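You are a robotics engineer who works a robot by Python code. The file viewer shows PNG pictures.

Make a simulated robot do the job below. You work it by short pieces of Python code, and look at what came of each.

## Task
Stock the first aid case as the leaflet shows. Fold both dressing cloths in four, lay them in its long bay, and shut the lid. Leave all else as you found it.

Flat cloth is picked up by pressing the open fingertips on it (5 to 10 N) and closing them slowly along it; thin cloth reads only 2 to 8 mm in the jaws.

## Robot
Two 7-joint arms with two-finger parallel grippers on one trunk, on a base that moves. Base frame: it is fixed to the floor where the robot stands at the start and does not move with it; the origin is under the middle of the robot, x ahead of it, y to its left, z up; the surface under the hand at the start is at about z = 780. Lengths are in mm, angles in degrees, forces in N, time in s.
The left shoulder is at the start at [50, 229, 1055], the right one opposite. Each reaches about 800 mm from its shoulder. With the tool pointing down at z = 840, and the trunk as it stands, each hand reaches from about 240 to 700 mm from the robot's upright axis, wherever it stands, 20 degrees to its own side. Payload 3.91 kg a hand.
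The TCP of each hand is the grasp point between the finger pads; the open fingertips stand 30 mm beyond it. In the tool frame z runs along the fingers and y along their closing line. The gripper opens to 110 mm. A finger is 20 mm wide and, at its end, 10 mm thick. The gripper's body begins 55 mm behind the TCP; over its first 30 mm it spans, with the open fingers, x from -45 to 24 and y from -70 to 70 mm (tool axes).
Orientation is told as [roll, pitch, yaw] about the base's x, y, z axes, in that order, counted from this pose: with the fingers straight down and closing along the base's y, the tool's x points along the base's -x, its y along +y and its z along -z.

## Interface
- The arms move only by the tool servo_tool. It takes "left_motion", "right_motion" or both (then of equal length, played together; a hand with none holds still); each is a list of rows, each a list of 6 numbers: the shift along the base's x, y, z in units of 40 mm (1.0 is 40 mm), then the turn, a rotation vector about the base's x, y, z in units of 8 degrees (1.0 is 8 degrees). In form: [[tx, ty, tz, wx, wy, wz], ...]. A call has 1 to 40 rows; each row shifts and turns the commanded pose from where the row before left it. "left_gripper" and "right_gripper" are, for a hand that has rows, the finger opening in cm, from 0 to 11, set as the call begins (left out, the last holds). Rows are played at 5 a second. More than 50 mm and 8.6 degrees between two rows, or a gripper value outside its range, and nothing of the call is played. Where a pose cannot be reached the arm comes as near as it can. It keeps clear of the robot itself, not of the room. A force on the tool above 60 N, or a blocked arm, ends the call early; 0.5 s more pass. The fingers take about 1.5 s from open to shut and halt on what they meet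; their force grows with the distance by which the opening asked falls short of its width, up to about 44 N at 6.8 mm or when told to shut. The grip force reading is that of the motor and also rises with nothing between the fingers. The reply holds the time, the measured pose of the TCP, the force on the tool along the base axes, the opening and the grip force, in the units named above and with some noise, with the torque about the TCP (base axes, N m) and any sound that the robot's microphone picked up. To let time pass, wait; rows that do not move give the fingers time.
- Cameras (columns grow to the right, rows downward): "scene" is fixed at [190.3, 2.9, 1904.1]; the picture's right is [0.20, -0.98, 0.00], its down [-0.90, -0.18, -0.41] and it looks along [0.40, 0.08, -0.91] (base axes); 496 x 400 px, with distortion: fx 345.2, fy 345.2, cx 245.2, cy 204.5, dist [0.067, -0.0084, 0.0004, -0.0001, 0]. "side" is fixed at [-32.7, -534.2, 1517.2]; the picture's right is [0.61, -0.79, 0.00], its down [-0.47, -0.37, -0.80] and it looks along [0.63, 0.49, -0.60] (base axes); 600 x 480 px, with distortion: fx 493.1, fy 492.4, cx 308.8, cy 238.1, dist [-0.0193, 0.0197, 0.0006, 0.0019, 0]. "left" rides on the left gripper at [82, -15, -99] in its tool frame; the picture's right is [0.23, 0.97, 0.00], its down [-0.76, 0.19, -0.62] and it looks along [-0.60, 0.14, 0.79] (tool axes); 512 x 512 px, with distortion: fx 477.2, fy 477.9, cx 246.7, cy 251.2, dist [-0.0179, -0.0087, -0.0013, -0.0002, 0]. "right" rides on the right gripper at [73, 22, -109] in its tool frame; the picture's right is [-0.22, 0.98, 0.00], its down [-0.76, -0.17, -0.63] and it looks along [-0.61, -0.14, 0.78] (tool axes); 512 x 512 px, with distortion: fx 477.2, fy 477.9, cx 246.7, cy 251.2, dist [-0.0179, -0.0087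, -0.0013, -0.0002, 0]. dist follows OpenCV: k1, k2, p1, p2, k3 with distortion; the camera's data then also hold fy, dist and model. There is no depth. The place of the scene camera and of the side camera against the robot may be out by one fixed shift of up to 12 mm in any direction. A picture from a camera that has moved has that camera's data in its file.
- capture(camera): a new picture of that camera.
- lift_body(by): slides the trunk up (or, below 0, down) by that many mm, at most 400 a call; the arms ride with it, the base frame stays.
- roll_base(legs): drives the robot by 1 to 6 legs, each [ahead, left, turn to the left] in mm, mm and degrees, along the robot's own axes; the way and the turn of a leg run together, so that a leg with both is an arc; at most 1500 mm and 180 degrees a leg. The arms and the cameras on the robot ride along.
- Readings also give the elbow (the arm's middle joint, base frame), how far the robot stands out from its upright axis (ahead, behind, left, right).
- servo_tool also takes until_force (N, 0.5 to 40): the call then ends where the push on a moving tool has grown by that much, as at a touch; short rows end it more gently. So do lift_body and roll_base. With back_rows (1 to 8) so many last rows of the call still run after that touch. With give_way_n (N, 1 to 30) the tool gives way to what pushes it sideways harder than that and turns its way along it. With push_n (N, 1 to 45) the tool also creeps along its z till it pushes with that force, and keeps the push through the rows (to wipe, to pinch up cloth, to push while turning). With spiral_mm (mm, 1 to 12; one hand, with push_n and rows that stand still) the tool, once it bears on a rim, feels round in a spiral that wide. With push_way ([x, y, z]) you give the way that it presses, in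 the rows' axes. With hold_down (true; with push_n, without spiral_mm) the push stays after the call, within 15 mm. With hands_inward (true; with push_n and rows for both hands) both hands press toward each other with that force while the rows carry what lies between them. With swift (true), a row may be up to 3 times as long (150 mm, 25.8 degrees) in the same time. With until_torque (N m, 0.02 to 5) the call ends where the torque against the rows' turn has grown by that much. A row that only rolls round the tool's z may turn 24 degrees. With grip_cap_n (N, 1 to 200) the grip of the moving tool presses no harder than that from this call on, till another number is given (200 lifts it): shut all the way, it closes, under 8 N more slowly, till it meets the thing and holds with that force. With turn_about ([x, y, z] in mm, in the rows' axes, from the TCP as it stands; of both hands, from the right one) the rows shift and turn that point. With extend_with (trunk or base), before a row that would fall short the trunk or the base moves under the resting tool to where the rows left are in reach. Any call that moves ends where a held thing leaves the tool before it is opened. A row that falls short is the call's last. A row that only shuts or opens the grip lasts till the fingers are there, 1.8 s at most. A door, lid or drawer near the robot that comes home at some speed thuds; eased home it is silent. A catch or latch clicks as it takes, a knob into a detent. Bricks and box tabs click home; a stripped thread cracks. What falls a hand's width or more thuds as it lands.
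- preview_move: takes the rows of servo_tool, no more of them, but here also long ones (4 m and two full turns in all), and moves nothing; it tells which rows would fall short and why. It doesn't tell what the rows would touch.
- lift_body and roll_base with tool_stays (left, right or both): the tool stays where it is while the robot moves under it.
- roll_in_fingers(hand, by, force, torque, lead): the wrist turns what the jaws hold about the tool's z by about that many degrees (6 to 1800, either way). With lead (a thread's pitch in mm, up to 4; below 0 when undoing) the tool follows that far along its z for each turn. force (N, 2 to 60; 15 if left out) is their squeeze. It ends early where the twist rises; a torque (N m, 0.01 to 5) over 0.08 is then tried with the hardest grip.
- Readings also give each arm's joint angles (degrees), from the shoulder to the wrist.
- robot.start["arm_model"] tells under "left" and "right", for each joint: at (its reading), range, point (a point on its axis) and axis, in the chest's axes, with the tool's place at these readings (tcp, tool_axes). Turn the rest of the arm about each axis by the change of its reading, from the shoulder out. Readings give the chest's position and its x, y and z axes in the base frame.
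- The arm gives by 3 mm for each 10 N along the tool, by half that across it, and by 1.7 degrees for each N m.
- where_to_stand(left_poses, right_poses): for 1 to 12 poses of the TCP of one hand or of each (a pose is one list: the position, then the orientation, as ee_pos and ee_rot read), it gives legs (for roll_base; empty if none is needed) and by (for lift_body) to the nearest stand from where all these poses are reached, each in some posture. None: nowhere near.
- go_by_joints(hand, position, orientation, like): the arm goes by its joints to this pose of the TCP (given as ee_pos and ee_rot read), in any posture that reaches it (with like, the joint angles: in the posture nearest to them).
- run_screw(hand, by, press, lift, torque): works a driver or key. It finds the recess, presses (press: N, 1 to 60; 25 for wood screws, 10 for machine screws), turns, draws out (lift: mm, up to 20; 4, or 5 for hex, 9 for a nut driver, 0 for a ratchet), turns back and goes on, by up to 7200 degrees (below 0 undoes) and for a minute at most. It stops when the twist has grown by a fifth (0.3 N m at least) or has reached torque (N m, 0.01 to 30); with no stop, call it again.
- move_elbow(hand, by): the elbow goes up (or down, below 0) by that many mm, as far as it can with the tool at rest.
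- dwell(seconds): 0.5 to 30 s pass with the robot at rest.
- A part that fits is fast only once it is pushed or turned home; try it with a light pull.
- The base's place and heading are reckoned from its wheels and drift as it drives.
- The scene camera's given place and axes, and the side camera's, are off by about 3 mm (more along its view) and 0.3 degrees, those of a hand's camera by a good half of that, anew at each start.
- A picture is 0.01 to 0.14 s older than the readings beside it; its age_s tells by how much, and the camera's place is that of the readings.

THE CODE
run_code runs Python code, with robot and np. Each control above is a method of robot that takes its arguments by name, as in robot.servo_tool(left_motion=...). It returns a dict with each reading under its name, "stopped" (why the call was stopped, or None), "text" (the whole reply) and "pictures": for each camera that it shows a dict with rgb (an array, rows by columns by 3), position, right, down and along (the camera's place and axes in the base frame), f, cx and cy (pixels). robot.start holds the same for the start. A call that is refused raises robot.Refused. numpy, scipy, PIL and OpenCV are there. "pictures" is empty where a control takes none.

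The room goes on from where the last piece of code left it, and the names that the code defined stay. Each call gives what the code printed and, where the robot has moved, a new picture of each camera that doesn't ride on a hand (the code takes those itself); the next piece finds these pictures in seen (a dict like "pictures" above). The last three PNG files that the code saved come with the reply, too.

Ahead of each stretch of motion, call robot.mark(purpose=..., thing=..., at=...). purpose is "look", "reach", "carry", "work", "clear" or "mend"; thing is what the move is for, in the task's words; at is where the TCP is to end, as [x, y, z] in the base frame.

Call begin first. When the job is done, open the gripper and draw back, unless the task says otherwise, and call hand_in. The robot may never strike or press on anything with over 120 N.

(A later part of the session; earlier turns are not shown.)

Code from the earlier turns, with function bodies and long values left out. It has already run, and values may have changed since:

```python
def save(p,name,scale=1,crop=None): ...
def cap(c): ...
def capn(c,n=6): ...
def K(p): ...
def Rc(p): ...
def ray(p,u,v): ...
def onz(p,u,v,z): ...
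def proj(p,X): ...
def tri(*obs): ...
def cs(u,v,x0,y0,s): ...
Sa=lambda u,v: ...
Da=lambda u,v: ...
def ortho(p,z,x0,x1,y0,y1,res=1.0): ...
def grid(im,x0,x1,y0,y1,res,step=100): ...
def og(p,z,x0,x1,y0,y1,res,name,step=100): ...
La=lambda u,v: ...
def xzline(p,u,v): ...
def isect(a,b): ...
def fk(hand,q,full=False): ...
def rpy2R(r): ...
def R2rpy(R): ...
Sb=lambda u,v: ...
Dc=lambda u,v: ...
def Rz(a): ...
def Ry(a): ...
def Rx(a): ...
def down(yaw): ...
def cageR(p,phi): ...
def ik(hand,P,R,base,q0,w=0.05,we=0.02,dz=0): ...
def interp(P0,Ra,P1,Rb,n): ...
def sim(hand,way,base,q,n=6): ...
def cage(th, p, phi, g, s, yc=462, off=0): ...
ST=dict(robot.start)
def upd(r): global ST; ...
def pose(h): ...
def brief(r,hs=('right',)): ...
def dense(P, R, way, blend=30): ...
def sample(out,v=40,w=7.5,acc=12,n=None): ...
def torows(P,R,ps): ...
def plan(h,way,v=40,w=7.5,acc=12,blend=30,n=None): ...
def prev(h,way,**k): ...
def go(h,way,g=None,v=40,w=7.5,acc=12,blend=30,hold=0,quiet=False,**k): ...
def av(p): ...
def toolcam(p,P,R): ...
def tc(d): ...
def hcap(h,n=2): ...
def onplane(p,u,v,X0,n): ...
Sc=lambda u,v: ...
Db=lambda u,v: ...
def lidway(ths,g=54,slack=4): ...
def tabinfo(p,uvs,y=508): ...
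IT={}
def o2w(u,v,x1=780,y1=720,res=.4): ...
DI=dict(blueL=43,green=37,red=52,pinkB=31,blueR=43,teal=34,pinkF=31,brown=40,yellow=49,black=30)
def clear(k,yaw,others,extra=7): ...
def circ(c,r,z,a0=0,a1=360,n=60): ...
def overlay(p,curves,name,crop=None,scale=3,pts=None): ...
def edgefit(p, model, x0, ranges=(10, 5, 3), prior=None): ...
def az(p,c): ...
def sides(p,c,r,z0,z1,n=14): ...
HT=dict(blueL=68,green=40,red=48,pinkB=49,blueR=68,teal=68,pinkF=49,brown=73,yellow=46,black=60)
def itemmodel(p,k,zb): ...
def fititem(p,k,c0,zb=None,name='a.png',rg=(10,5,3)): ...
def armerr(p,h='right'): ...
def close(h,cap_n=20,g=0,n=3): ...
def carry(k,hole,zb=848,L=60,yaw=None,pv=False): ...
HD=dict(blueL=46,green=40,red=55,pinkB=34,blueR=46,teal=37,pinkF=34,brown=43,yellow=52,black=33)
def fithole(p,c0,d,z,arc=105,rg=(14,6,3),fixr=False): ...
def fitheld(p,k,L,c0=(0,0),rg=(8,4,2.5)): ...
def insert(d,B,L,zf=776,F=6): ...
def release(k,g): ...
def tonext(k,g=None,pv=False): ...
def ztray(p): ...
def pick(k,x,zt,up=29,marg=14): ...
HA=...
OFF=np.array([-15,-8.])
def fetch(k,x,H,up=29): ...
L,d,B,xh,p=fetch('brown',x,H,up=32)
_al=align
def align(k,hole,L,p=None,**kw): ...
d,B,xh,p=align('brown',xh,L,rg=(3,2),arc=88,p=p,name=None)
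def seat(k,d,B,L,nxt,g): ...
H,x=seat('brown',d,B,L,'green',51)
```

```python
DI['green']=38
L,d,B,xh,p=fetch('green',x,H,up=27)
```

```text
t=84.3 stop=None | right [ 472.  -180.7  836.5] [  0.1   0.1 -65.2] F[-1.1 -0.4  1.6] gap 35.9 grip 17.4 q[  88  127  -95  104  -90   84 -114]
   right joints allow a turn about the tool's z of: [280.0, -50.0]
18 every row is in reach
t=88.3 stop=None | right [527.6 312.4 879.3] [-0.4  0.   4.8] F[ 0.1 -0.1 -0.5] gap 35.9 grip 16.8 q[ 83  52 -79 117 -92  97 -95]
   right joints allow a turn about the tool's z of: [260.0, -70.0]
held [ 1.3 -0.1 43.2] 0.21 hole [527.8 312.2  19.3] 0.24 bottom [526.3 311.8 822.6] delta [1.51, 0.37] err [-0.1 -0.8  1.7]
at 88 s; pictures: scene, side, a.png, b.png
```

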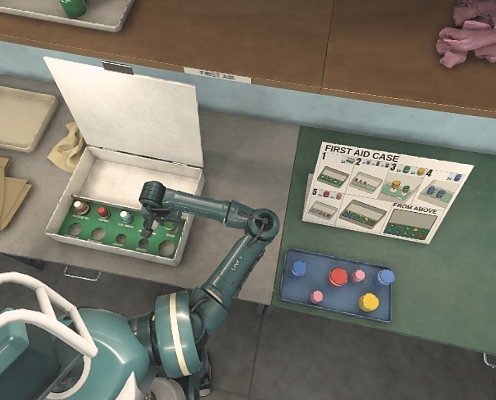

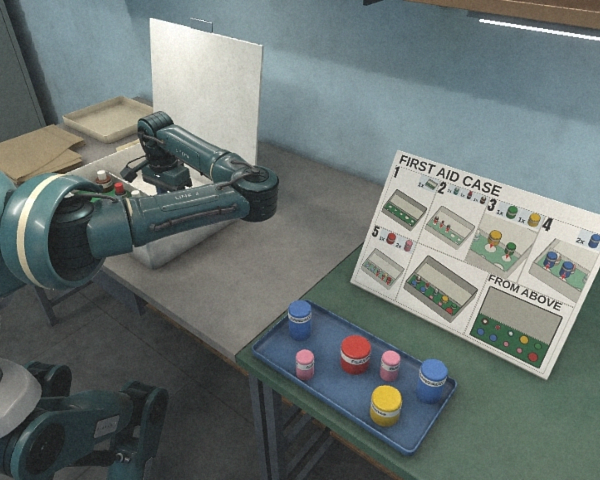

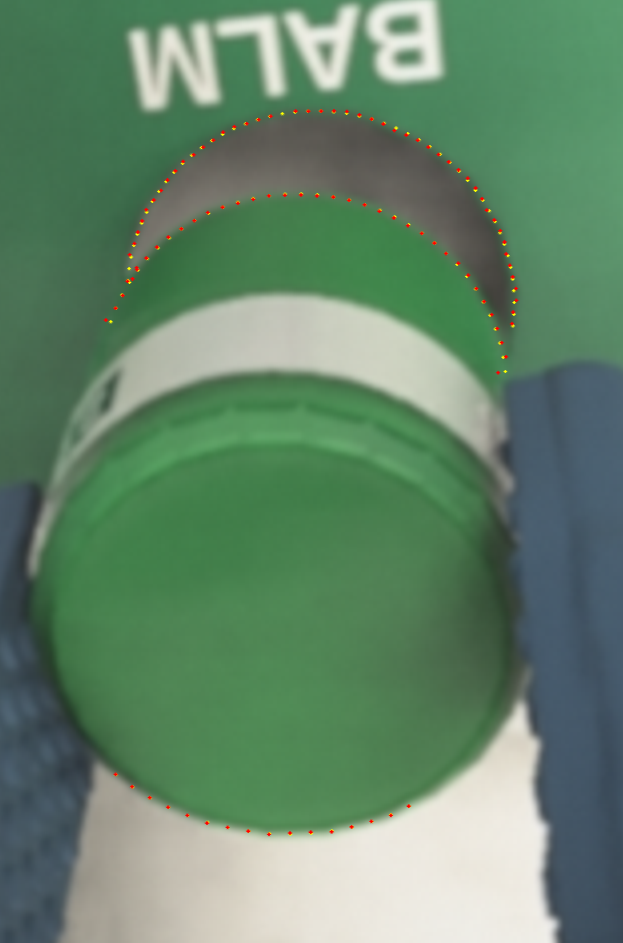

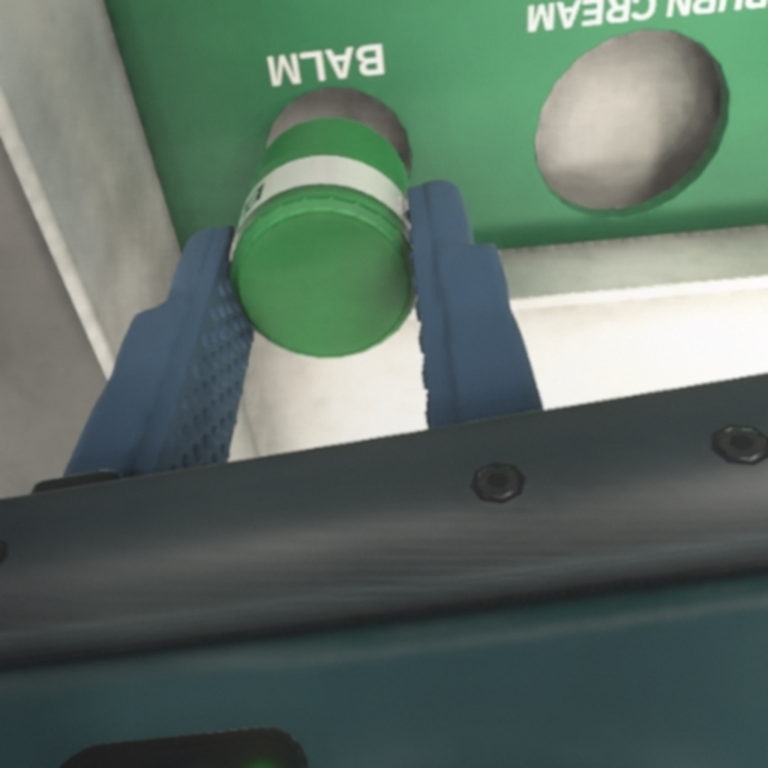

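```python
DI['yellow']=51
H,x=seat('green',d-[.25,0],B,L,'yellow',47)
```

```text
t=91.5 stop=stopped in row 12 (right hand): the force on the tool changed by as much as was asked; the commanded pose now lies on the row's line, as far along as the tool got | right [529.1 313.4 834.6] [-0.5  0.   4.8] F[0.4 0.1 0.8] gap 35.9 grip 17.6 q[ 78  52 -82 116 -97  93 -96]
   right joints allow a turn about the tool's z of: [270.0, -70.0]
   stopped in row 12 (right hand): the force on the tool changed by as much as was asked; the commanded pose now lies on the row's line, as far along as the tool got
bottom z 777.9
21 every row is in reach
t=96.7 stop=None | right [ 409.5 -341.7  893.1] [  0.4  -0.2 -59.8] F[-0.6 -0.3  1.5] gap 46.8 grip 0.1 q[  85  129  -85   72  -87   91 -152]
   right joints allow a turn about the tool's z of: [320.0, -20.0]
err [4.8 5.2 5.2]
yellow fit [ 410.5 -340.4   24.2   47.6] 0.27
at 97 s; pictures: scene, side, b.png, a.png
```

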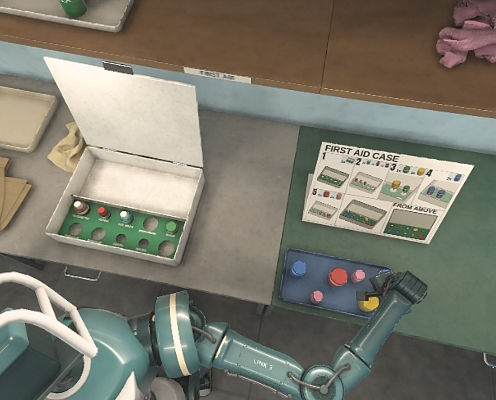

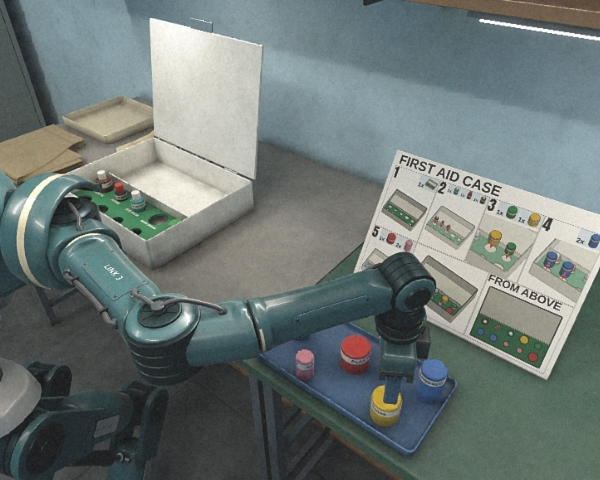

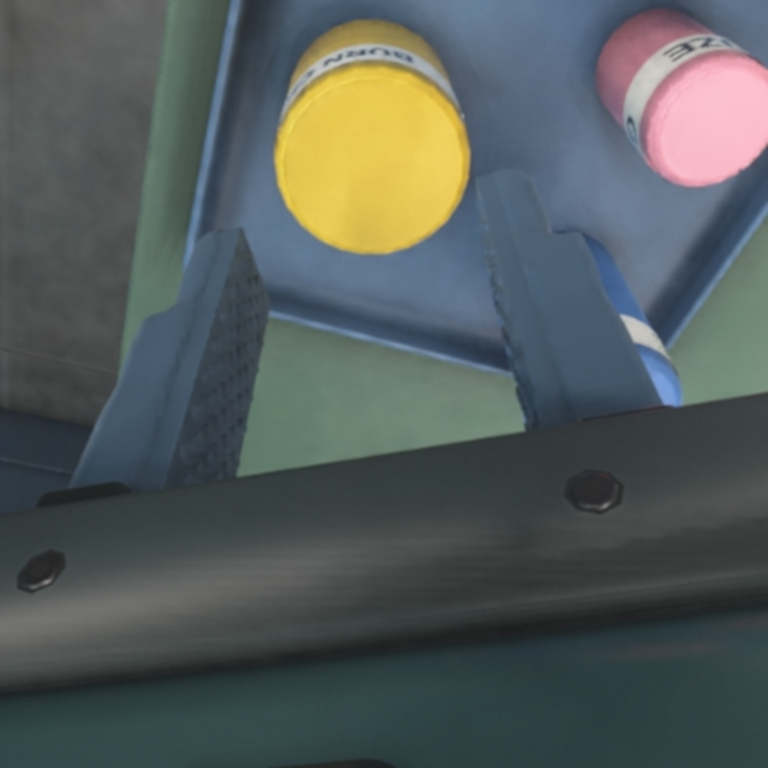

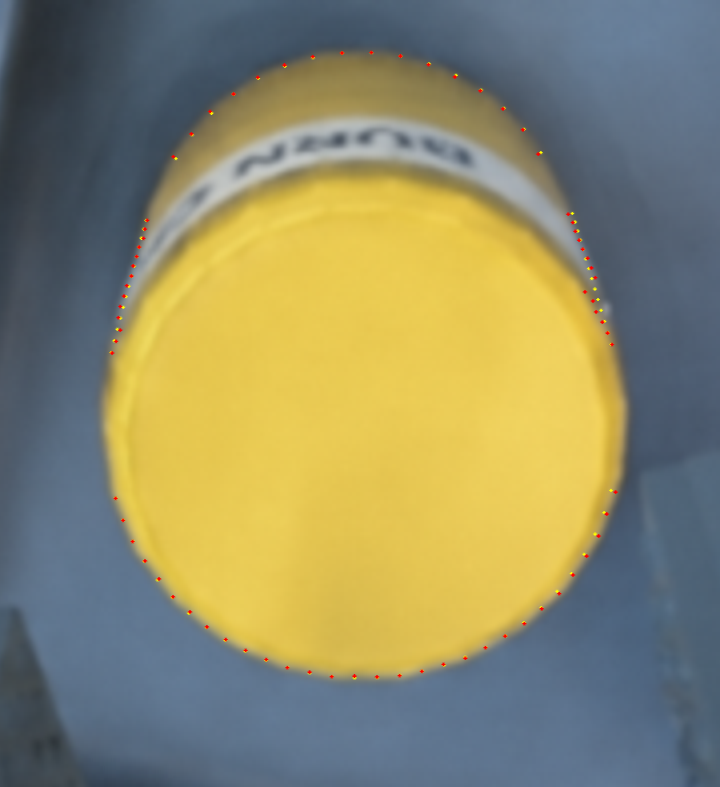

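```python
DI['yellow']=49;HT['yellow']=47
L,d,B,xh,p=fetch('yellow',x,H,up=28)
```

```text
t=99.2 stop=None | right [ 410.9 -340.2  837.9] [ -0.2   0.  -59.8] F[-0.7 -0.1  1.2] gap 46.9 grip 17.1 q[  90  128  -95   72  -89   85 -152]
   right joints allow a turn about the tool's z of: [320.0, -20.0]
24 every row is in reach
t=104.5 stop=None | right [529.8 389.5 879.4] [0.2 0.2 5. ] F[ 0.4  0.1 -1. ] gap 46.6 grip 21.3 q[ 87  38 -84 106 -91  95 -92]
   right joints allow a turn about the tool's z of: [260.0, -80.0]
held [ 0.6 -0.1 47.6] 0.19 hole [529.6 389.6  24.4] 0.29 bottom [529.  389.5 821.7] delta [0.66, 0.07] err [-0.  -1.4  1.3]
at 104 s; pictures: scene, side, a.png, b.png
```

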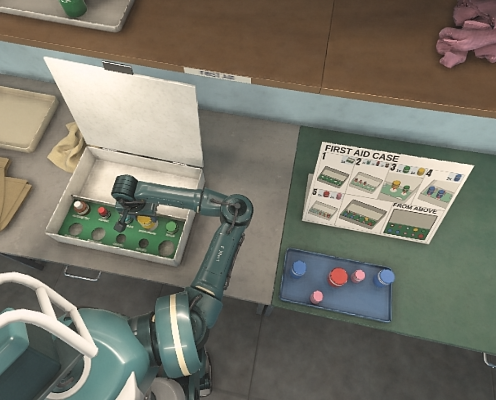

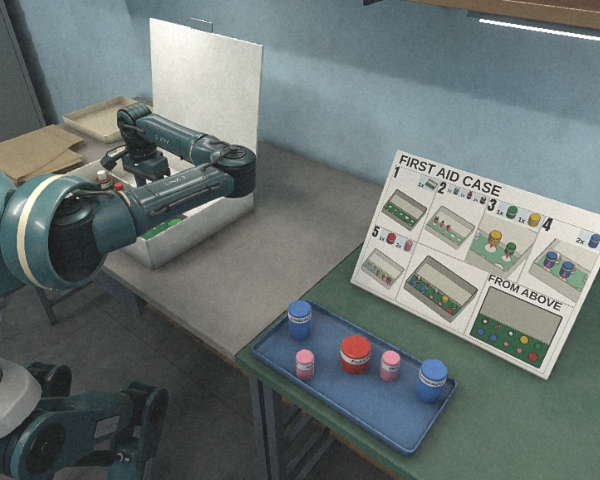

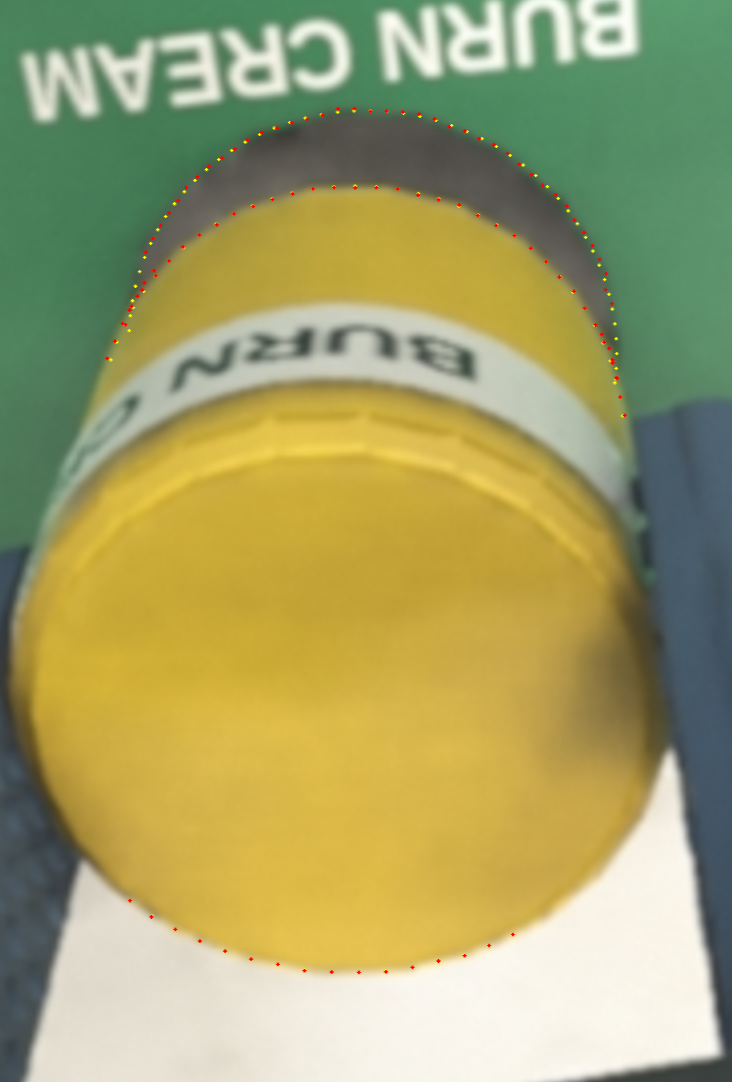

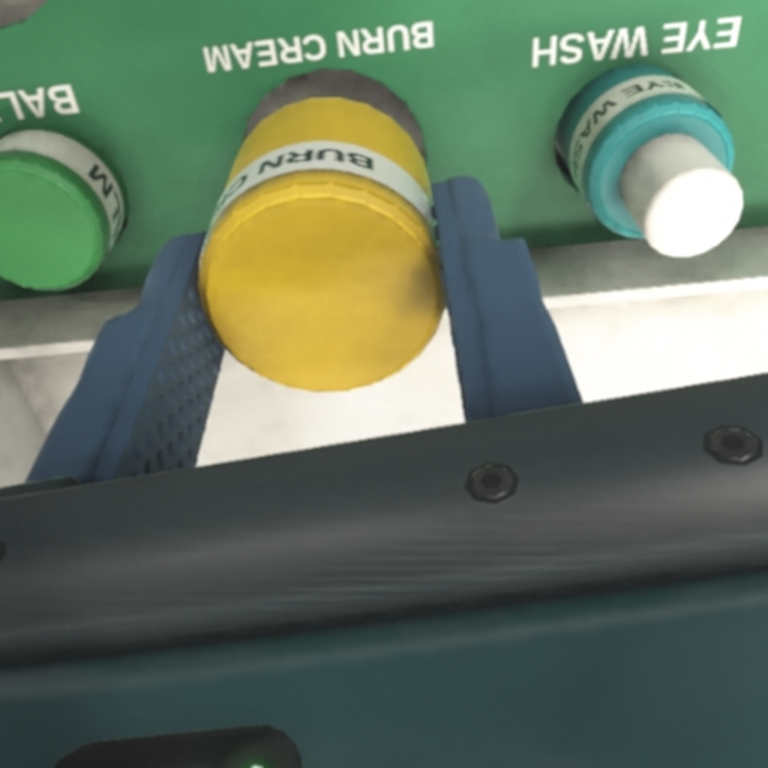

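```python
HT['blueL']=HT['blueR']=69
H,x=seat('yellow',d,B,L,'blueL',57)
```

```text
t=107.7 stop=stopped in row 12 (right hand): the force on the tool changed by as much as was asked; the commanded pose now lies on the row's line, as far along as the tool got | right [530.7 390.2 835.4] [0.1 0.2 5. ] F[-0.1 -0.1  0.4] gap 46.6 grip 21.3 q[ 83  38 -87 106 -96  90 -92]
   right joints allow a turn about the tool's z of: [260.0, -80.0]
   stopped in row 12 (right hand): the force on the tool changed by as much as was asked; the commanded pose now lies on the row's line, as far along as the tool got
bottom z 777.7
17 every row is in reach
t=112.1 stop=None | right [ 464.2 -118.5  914.6] [  0.   -0.2 -30. ] F[-0.6 -0.4  0.4] gap 56.7 grip 0.0 q[  84  128  -78  116  -84   95 -137]
   right joints allow a turn about the tool's z of: [310.0, -30.0]
err [2.4 7.7 5.7]
blueL fit [ 466.4 -118.2   21.7   65.2] 0.38
at 112 s; pictures: scene, side, b.png, a.png
```

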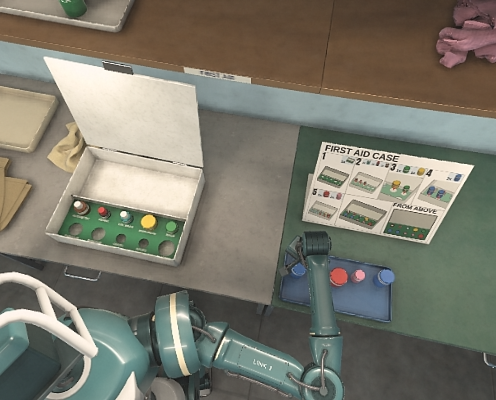

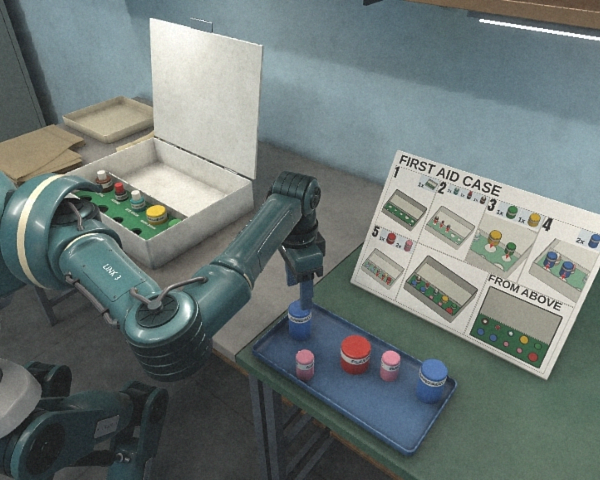

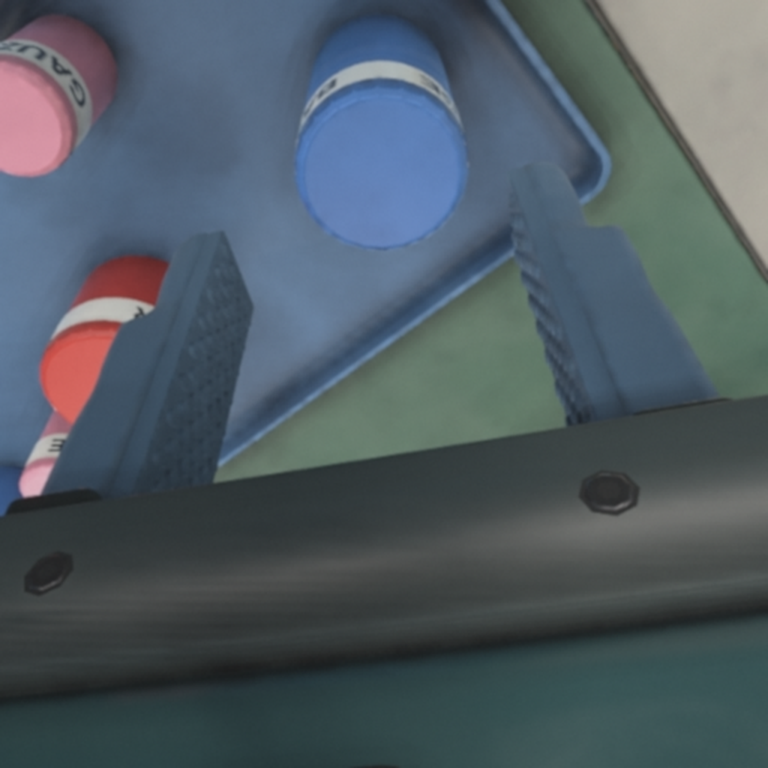

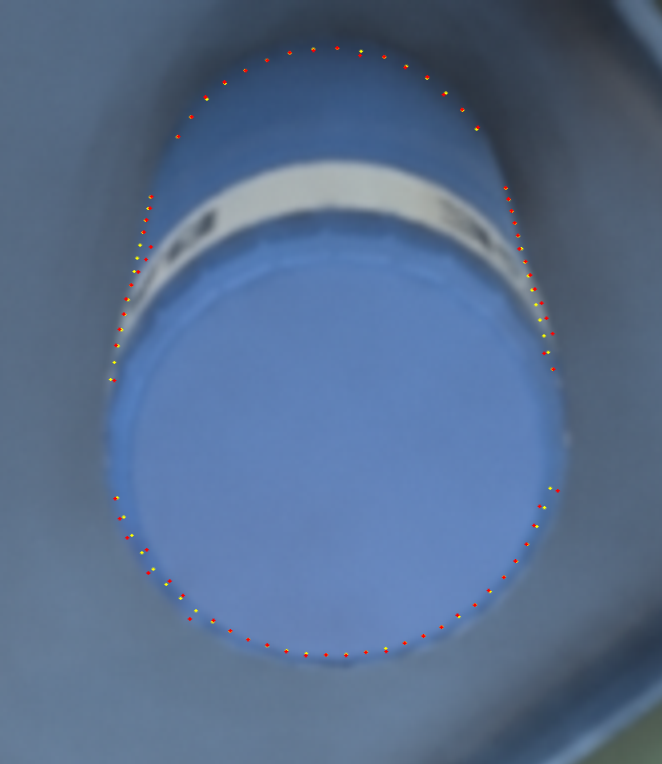

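```python
L,d,B,xh,p=fetch('blueL',x,H,up=36)
```

```text
t=115.0 stop=None | right [ 466.7 -118.3  845.1] [  0.    0.1 -30.1] F[-0.5 -0.5  0.8] gap 41.9 grip 17.0 q[  86  128  -92  116  -90   84 -137]
   right joints allow a turn about the tool's z of: [310.0, -30.0]
24 every row is in reach
t=120.3 stop=None | right [467.2 626.9 887.3] [-0.1  0.1  5.1] F[-0.4 -0.3 -0.6] gap 41.9 grip 17.1 q[ 91  -9 -87  60 -90  93 -91]
   right joints allow a turn about the tool's z of: [260.0, -80.0]
held [ 1.2  0.3 69.9] 0.22 hole [467.9 625.5  22.4] 0.2 bottom [465.9 626.9 821.9] delta [1.99, -1.42] err [ 0.9 -0.6  1.9]
at 120 s; pictures: scene, side, a.png, b.png
```

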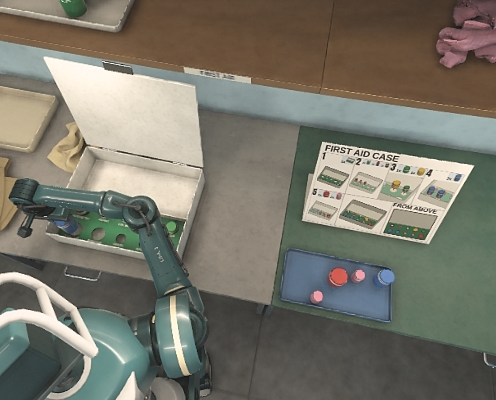

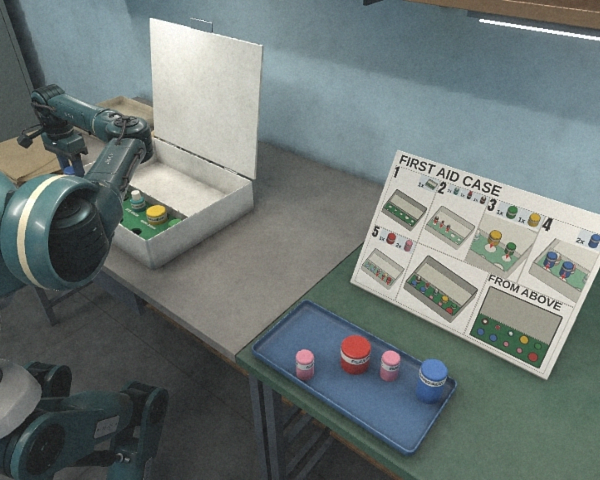

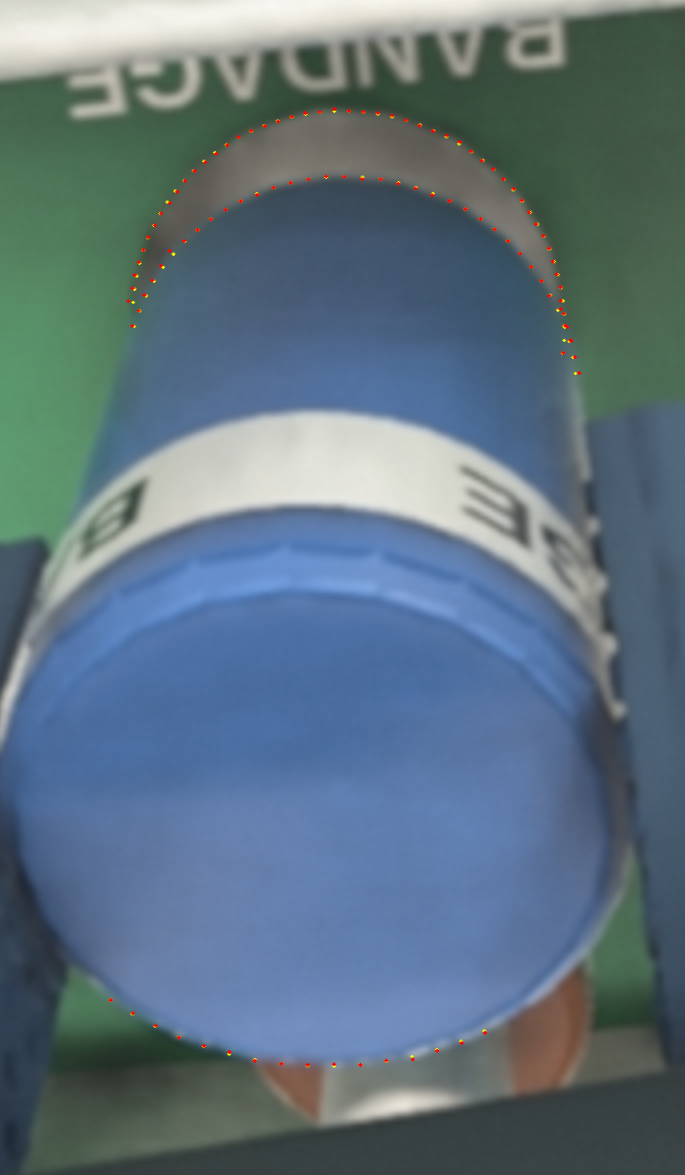

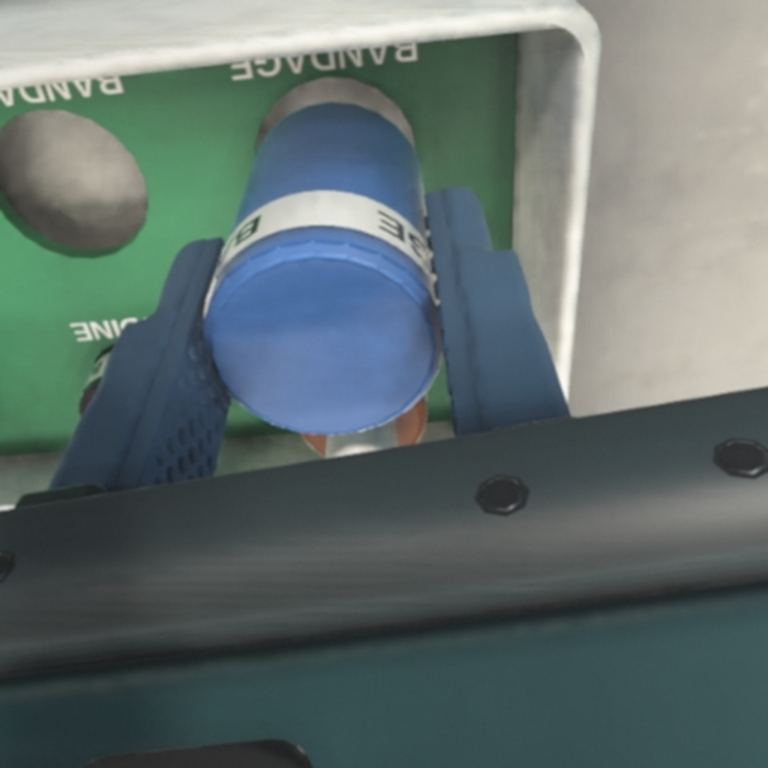

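```python
H,x=seat('blueL',d,B,L,'blueR',53)
```

```text
t=123.5 stop=stopped in row 12 (right hand): the force on the tool changed by as much as was asked; the commanded pose now lies on the row's line, as far along as the tool got | right [468.9 624.8 843.5] [-0.1  0.1  5.1] F[0.1 0.2 0.7] gap 41.9 grip 17.3 q[ 87  -8 -90  61 -92  89 -91]
   right joints allow a turn about the tool's z of: [260.0, -80.0]
   stopped in row 12 (right hand): the force on the tool changed by as much as was asked; the commanded pose now lies on the row's line, as far along as the tool got
bottom z 778.1
28 every row is in reach
t=130.0 stop=None | right [ 490.6 -381.1  913.6] [  0.1  -0.1 -70.2] F[-0.9 -0.6  1.6] gap 52.9 grip 0.0 q[  78  107  -74   39  -92   96 -152]
   right joints allow a turn about the tool's z of: [320.0, -20.0]
err [3.8 3.3 3.8]
blueR fit [ 490.8 -380.    20.9   72. ] 0.38
at 130 s; pictures: scene, side, b.png, a.png
```

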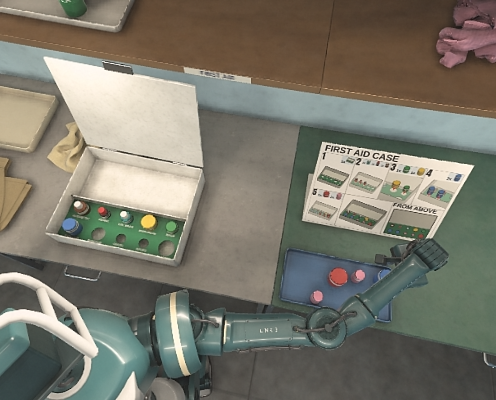

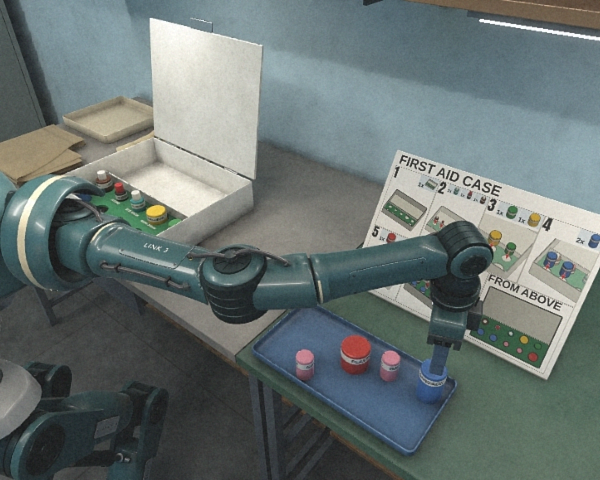

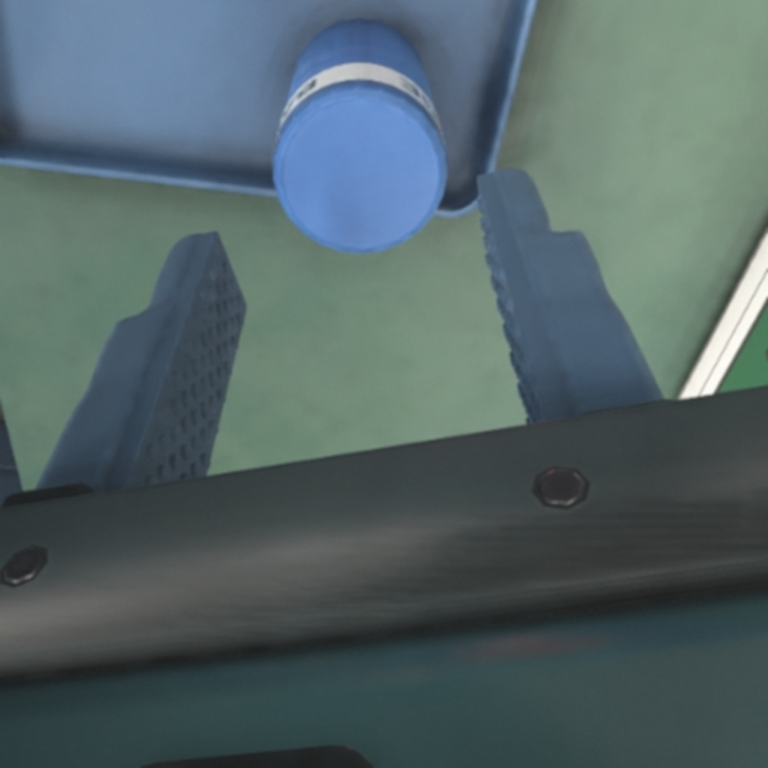

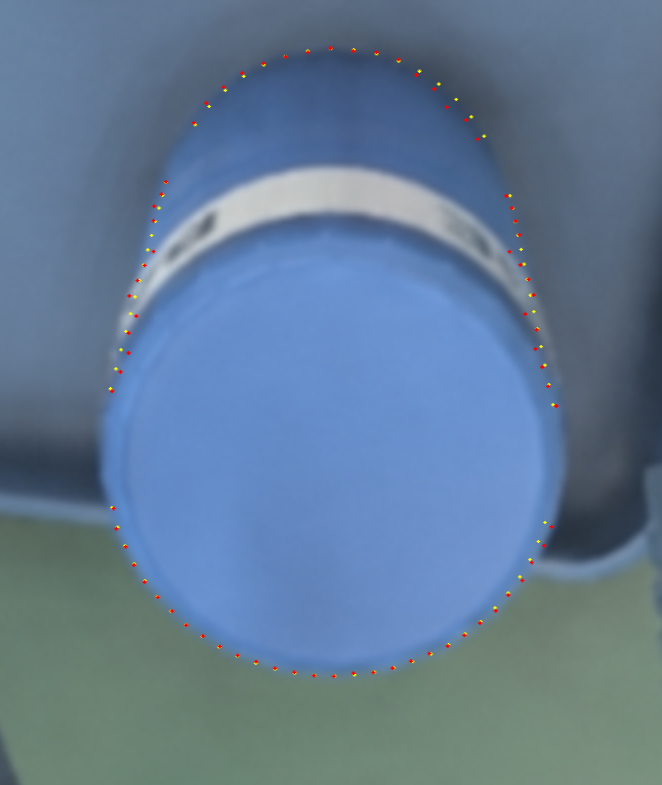

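```python
L,d,B,xh,p=fetch('blueR',x+[.2,-.6,0,0],H,up=36)
```

```text
t=132.8 stop=None | right [ 491.9 -379.9  848.1] [  0.1  -0.1 -70.1] F[-1.  -0.7  1.5] gap 42.0 grip 16.9 q[  84  107  -93   41  -82   85 -152]
   right joints allow a turn about the tool's z of: [320.0, -20.0]
28 every row is in reach
t=138.7 stop=None | right [464.9 548.9 888.1] [-0.2  0.3  5. ] F[ 0.1 -0.1 -0.3] gap 41.9 grip 16.9 q[ 91   7 -86  84 -89  94 -83]
   right joints allow a turn about the tool's z of: [250.0, -90.0]
held [ 0.2 -0.  68.8] 0.2 hole [464.9 547.8  22.2] 0.21 bottom [464.4 548.6 821.6] delta [0.55, -0.81] err [ 0.2 -1.6  1.2]
at 139 s; pictures: scene, side, a.png, b.png
```

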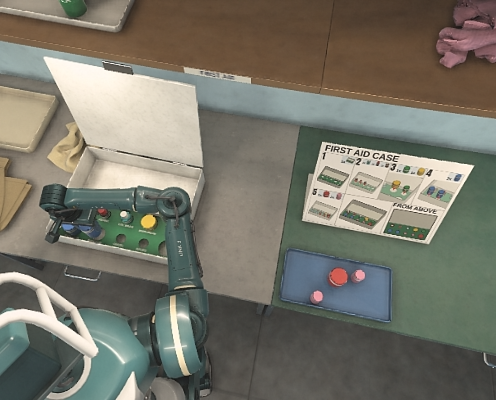

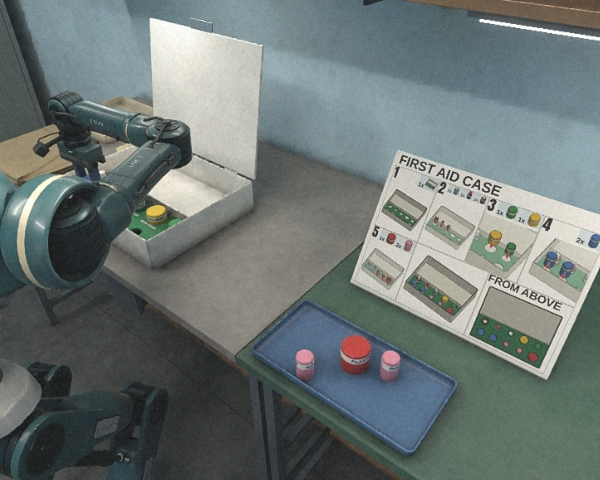

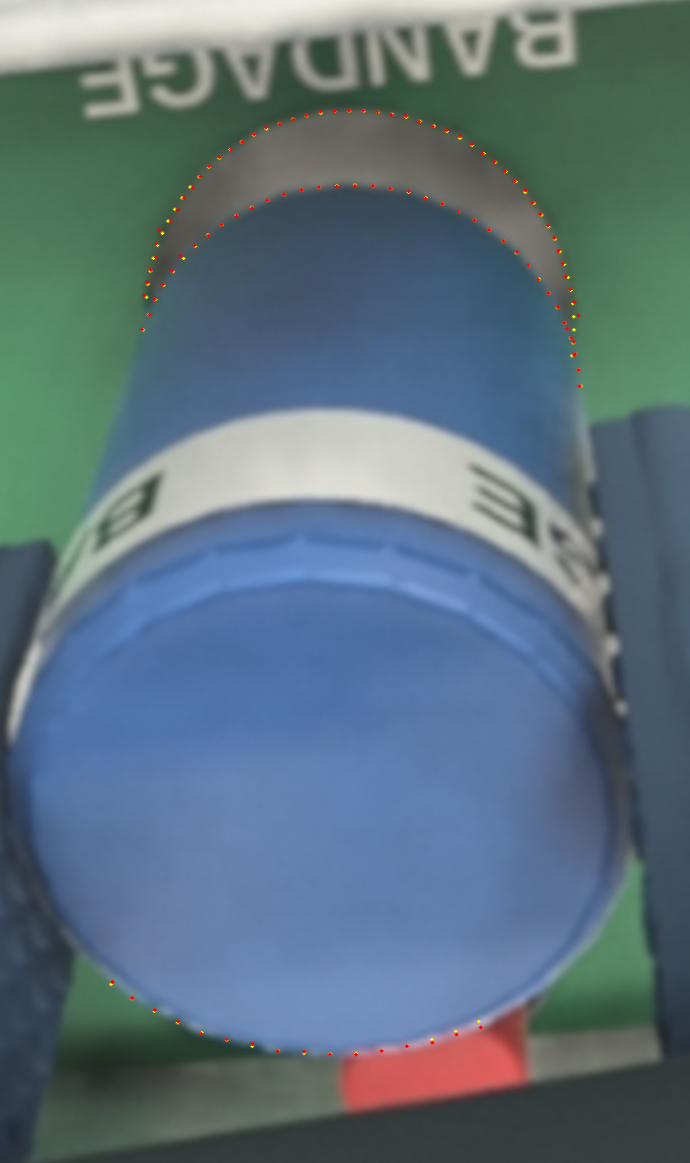

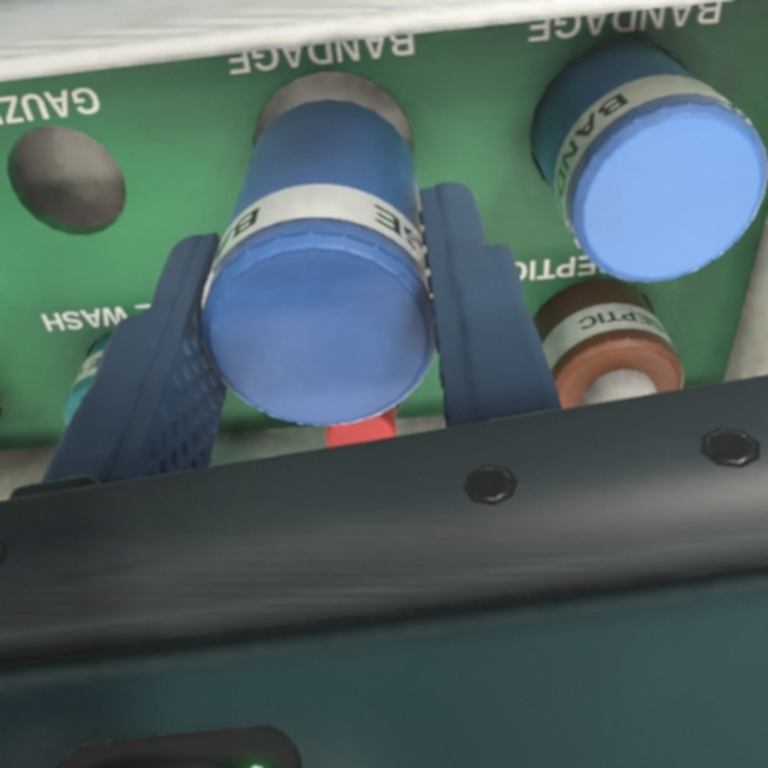

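```python
for uv in [(470,190),(485,243),(510,246),(527,308),(559,408),(446,420)]:
    X=onplane(p,*cs(*uv,0,0,1.5),p['P']+p['R']@[10,0,0],p['R'][:,0]);print(p['R'].T@(X-p['P']),end=' ')
print()
H,x=seat('blueR',d,B,L,'red',54)
```

```text
[10.  31.9 26.1] [10.  32.1  4.5] [10.  36.   1.9] [ 10.   35.6 -16.9] [ 10.   35.7 -39.4] [ 10.   21.7 -38.1] 
t=141.9 stop=stopped in row 12 (right hand): the force on the tool changed by as much as was asked; the commanded pose now lies on the row's line, as far along as the tool got | right [465.9 547.7 845.1] [-0.2  0.2  5. ] F[ 0.2 -0.2  0.9] gap 41.9 grip 17.5 q[ 87   7 -90  85 -93  90 -83]
   right joints allow a turn about the tool's z of: [250.0, -90.0]
   stopped in row 12 (right hand): the force on the tool changed by as much as was asked; the commanded pose now lies on the row's line, as far along as the tool got
bottom z 778.6
24 every row is in reach
t=147.6 stop=None | right [ 466.9 -244.3  893.1] [  0.2  -0.2 -55. ] F[-1.1 -0.1  1.4] gap 53.9 grip 0.2 q[  85  127  -84   91  -87   91 -136]
   right joints allow a turn about the tool's z of: [310.0, -30.0]
err [4.7 5.7 5.1]
red fit [ 467.7 -242.9   25.8   50.5] 0.22
at 148 s; pictures: scene, side, b.png, a.png
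```

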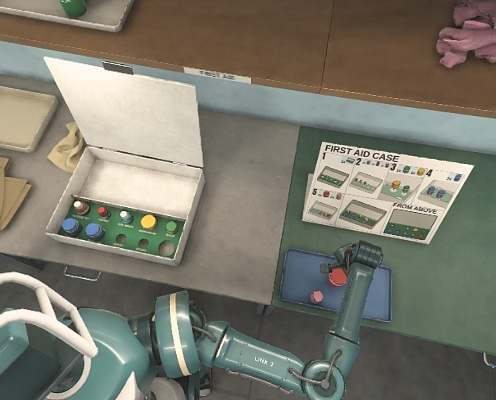

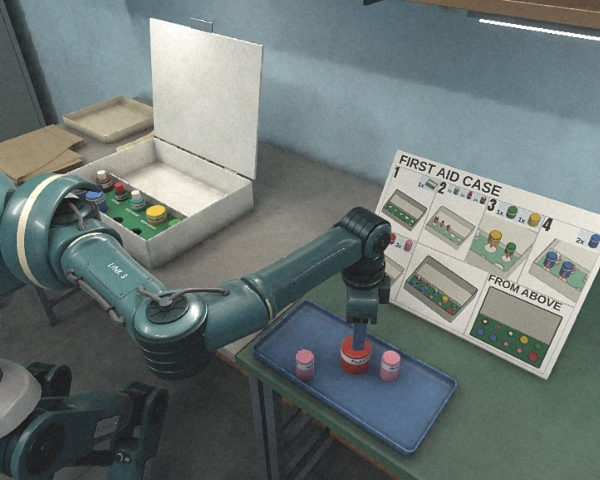

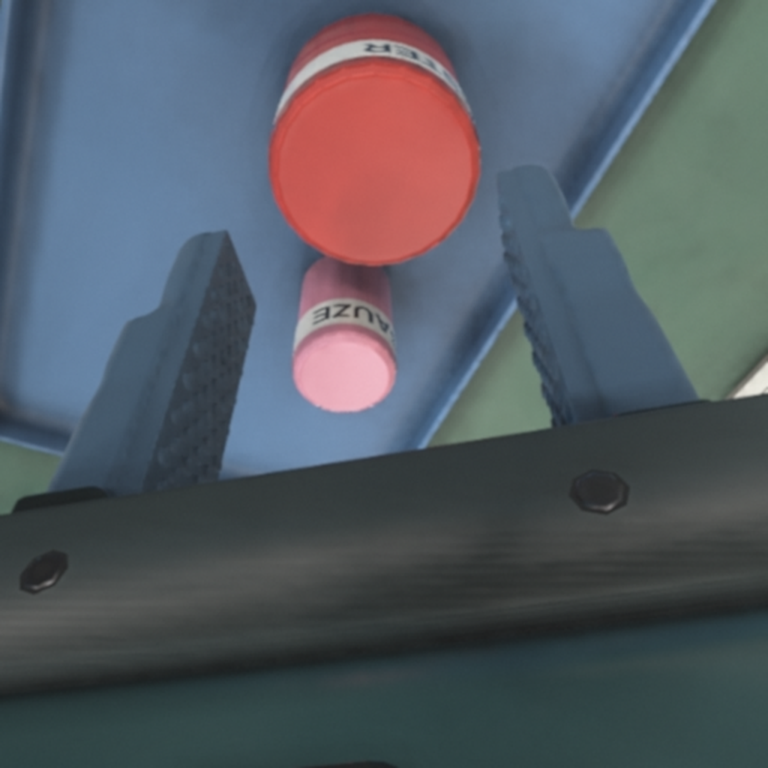

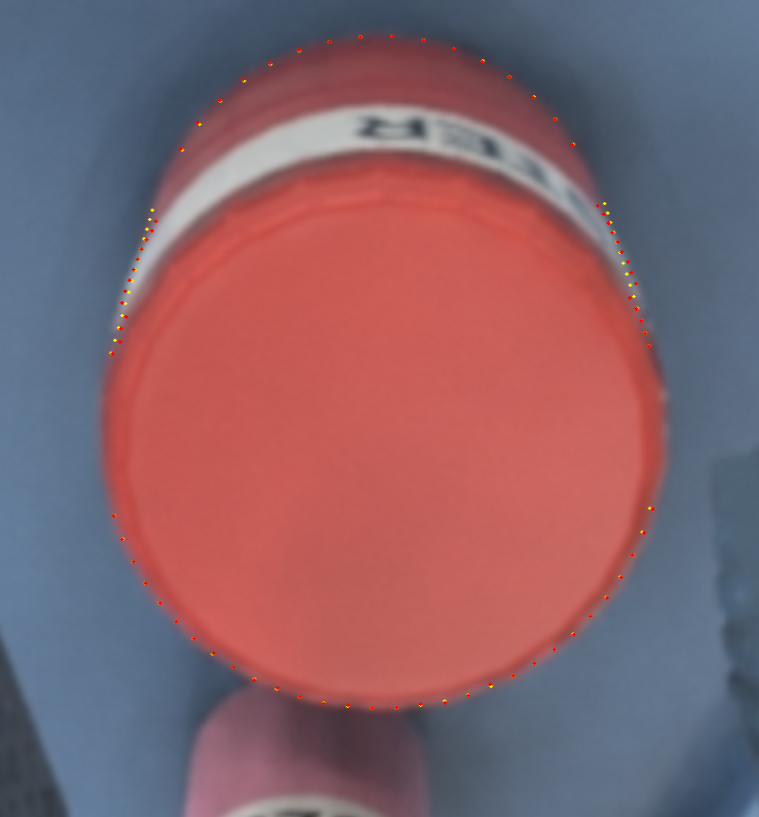

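```python
HT['red']=50
L,d,B,xh,p=fetch('red',x,H,up=30)
print([onz(p,*cs(u,v,0,0,1.5),801) for u,v in [(150,150)]])
```

```text
t=150.3 stop=None | right [ 468.8 -242.9  840. ] [  0.1   0.3 -55. ] F[-1.2 -0.4  1.3] gap 50.9 grip 17.6 q[  87  126  -94   91  -88   84 -136]
   right joints allow a turn about the tool's z of: [310.0, -30.0]
20 every row is in reach
t=154.7 stop=None | right [456.4 315.5 882.3] [-0.3 -0.2  5.3] F[-0.4  0.1 -0.3] gap 50.7 grip 16.8 q[ 81  50 -76 130 -90  99 -81]
   right joints allow a turn about the tool's z of: [250.0, -90.0]
held [-0.  -0.1 48.5] 0.19 hole [457.5 313.9  26.4] 0.43 bottom [456.7 315.1 822.6] delta [0.87, -1.13] err [-0.2 -1.4  1.6]
[array([448.5, 266.5, 801. ])]
at 155 s; pictures: scene, side, a.png, b.png
```

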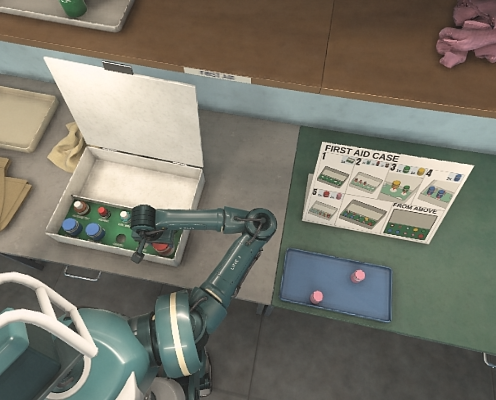

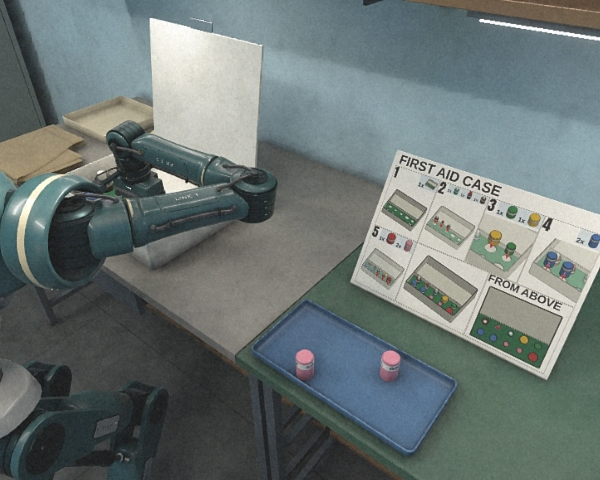

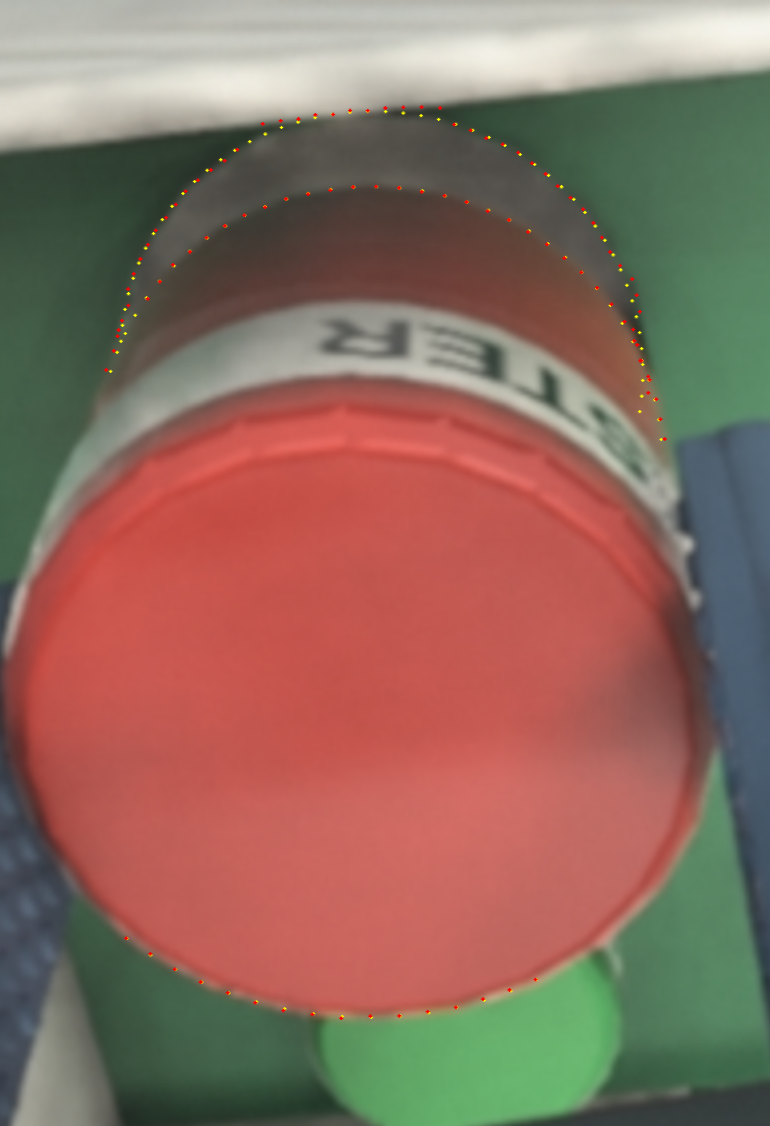

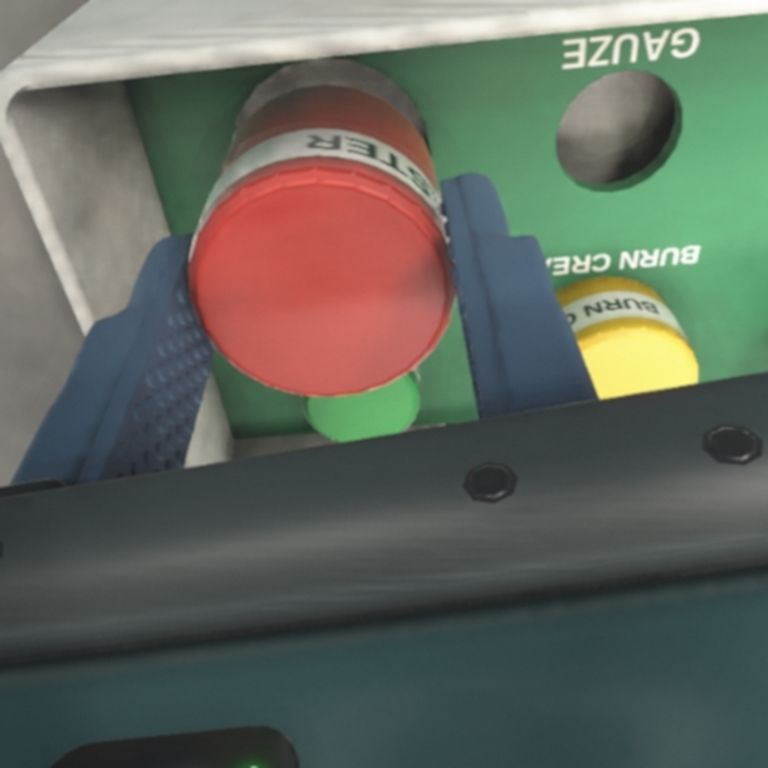

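```python
H,x=seat('red',d,B,L,'pinkF',57)
```

```text
t=157.8 stop=stopped in row 12 (right hand): the force on the tool changed by as much as was asked; the commanded pose now lies on the row's line, as far along as the tool got | right [457.7 314.1 839.2] [-0.3 -0.2  5.3] F[ 0.3 -0.1  0.2] gap 50.7 grip 16.4 q[ 76  51 -80 130 -98  95 -83]
   right joints allow a turn about the tool's z of: [260.0, -90.0]
   stopped in row 12 (right hand): the force on the tool changed by as much as was asked; the commanded pose now lies on the row's line, as far along as the tool got
bottom z 779.5
18 every row is in reach
t=162.3 stop=None | right [ 393.8 -186.1  894.4] [  0.2  -0.1 -40.1] F[-0.7 -0.5  0.8] gap 56.7 grip 0.0 q[  89  142  -84  113  -87   94 -144]
   right joints allow a turn about the tool's z of: [320.0, -20.0]
err [4.3 8.3 5.9]
pinkF fit [ 395.2 -185.    15.6   50.5] 0.38
at 162 s; pictures: scene, side, b.png, a.png
```

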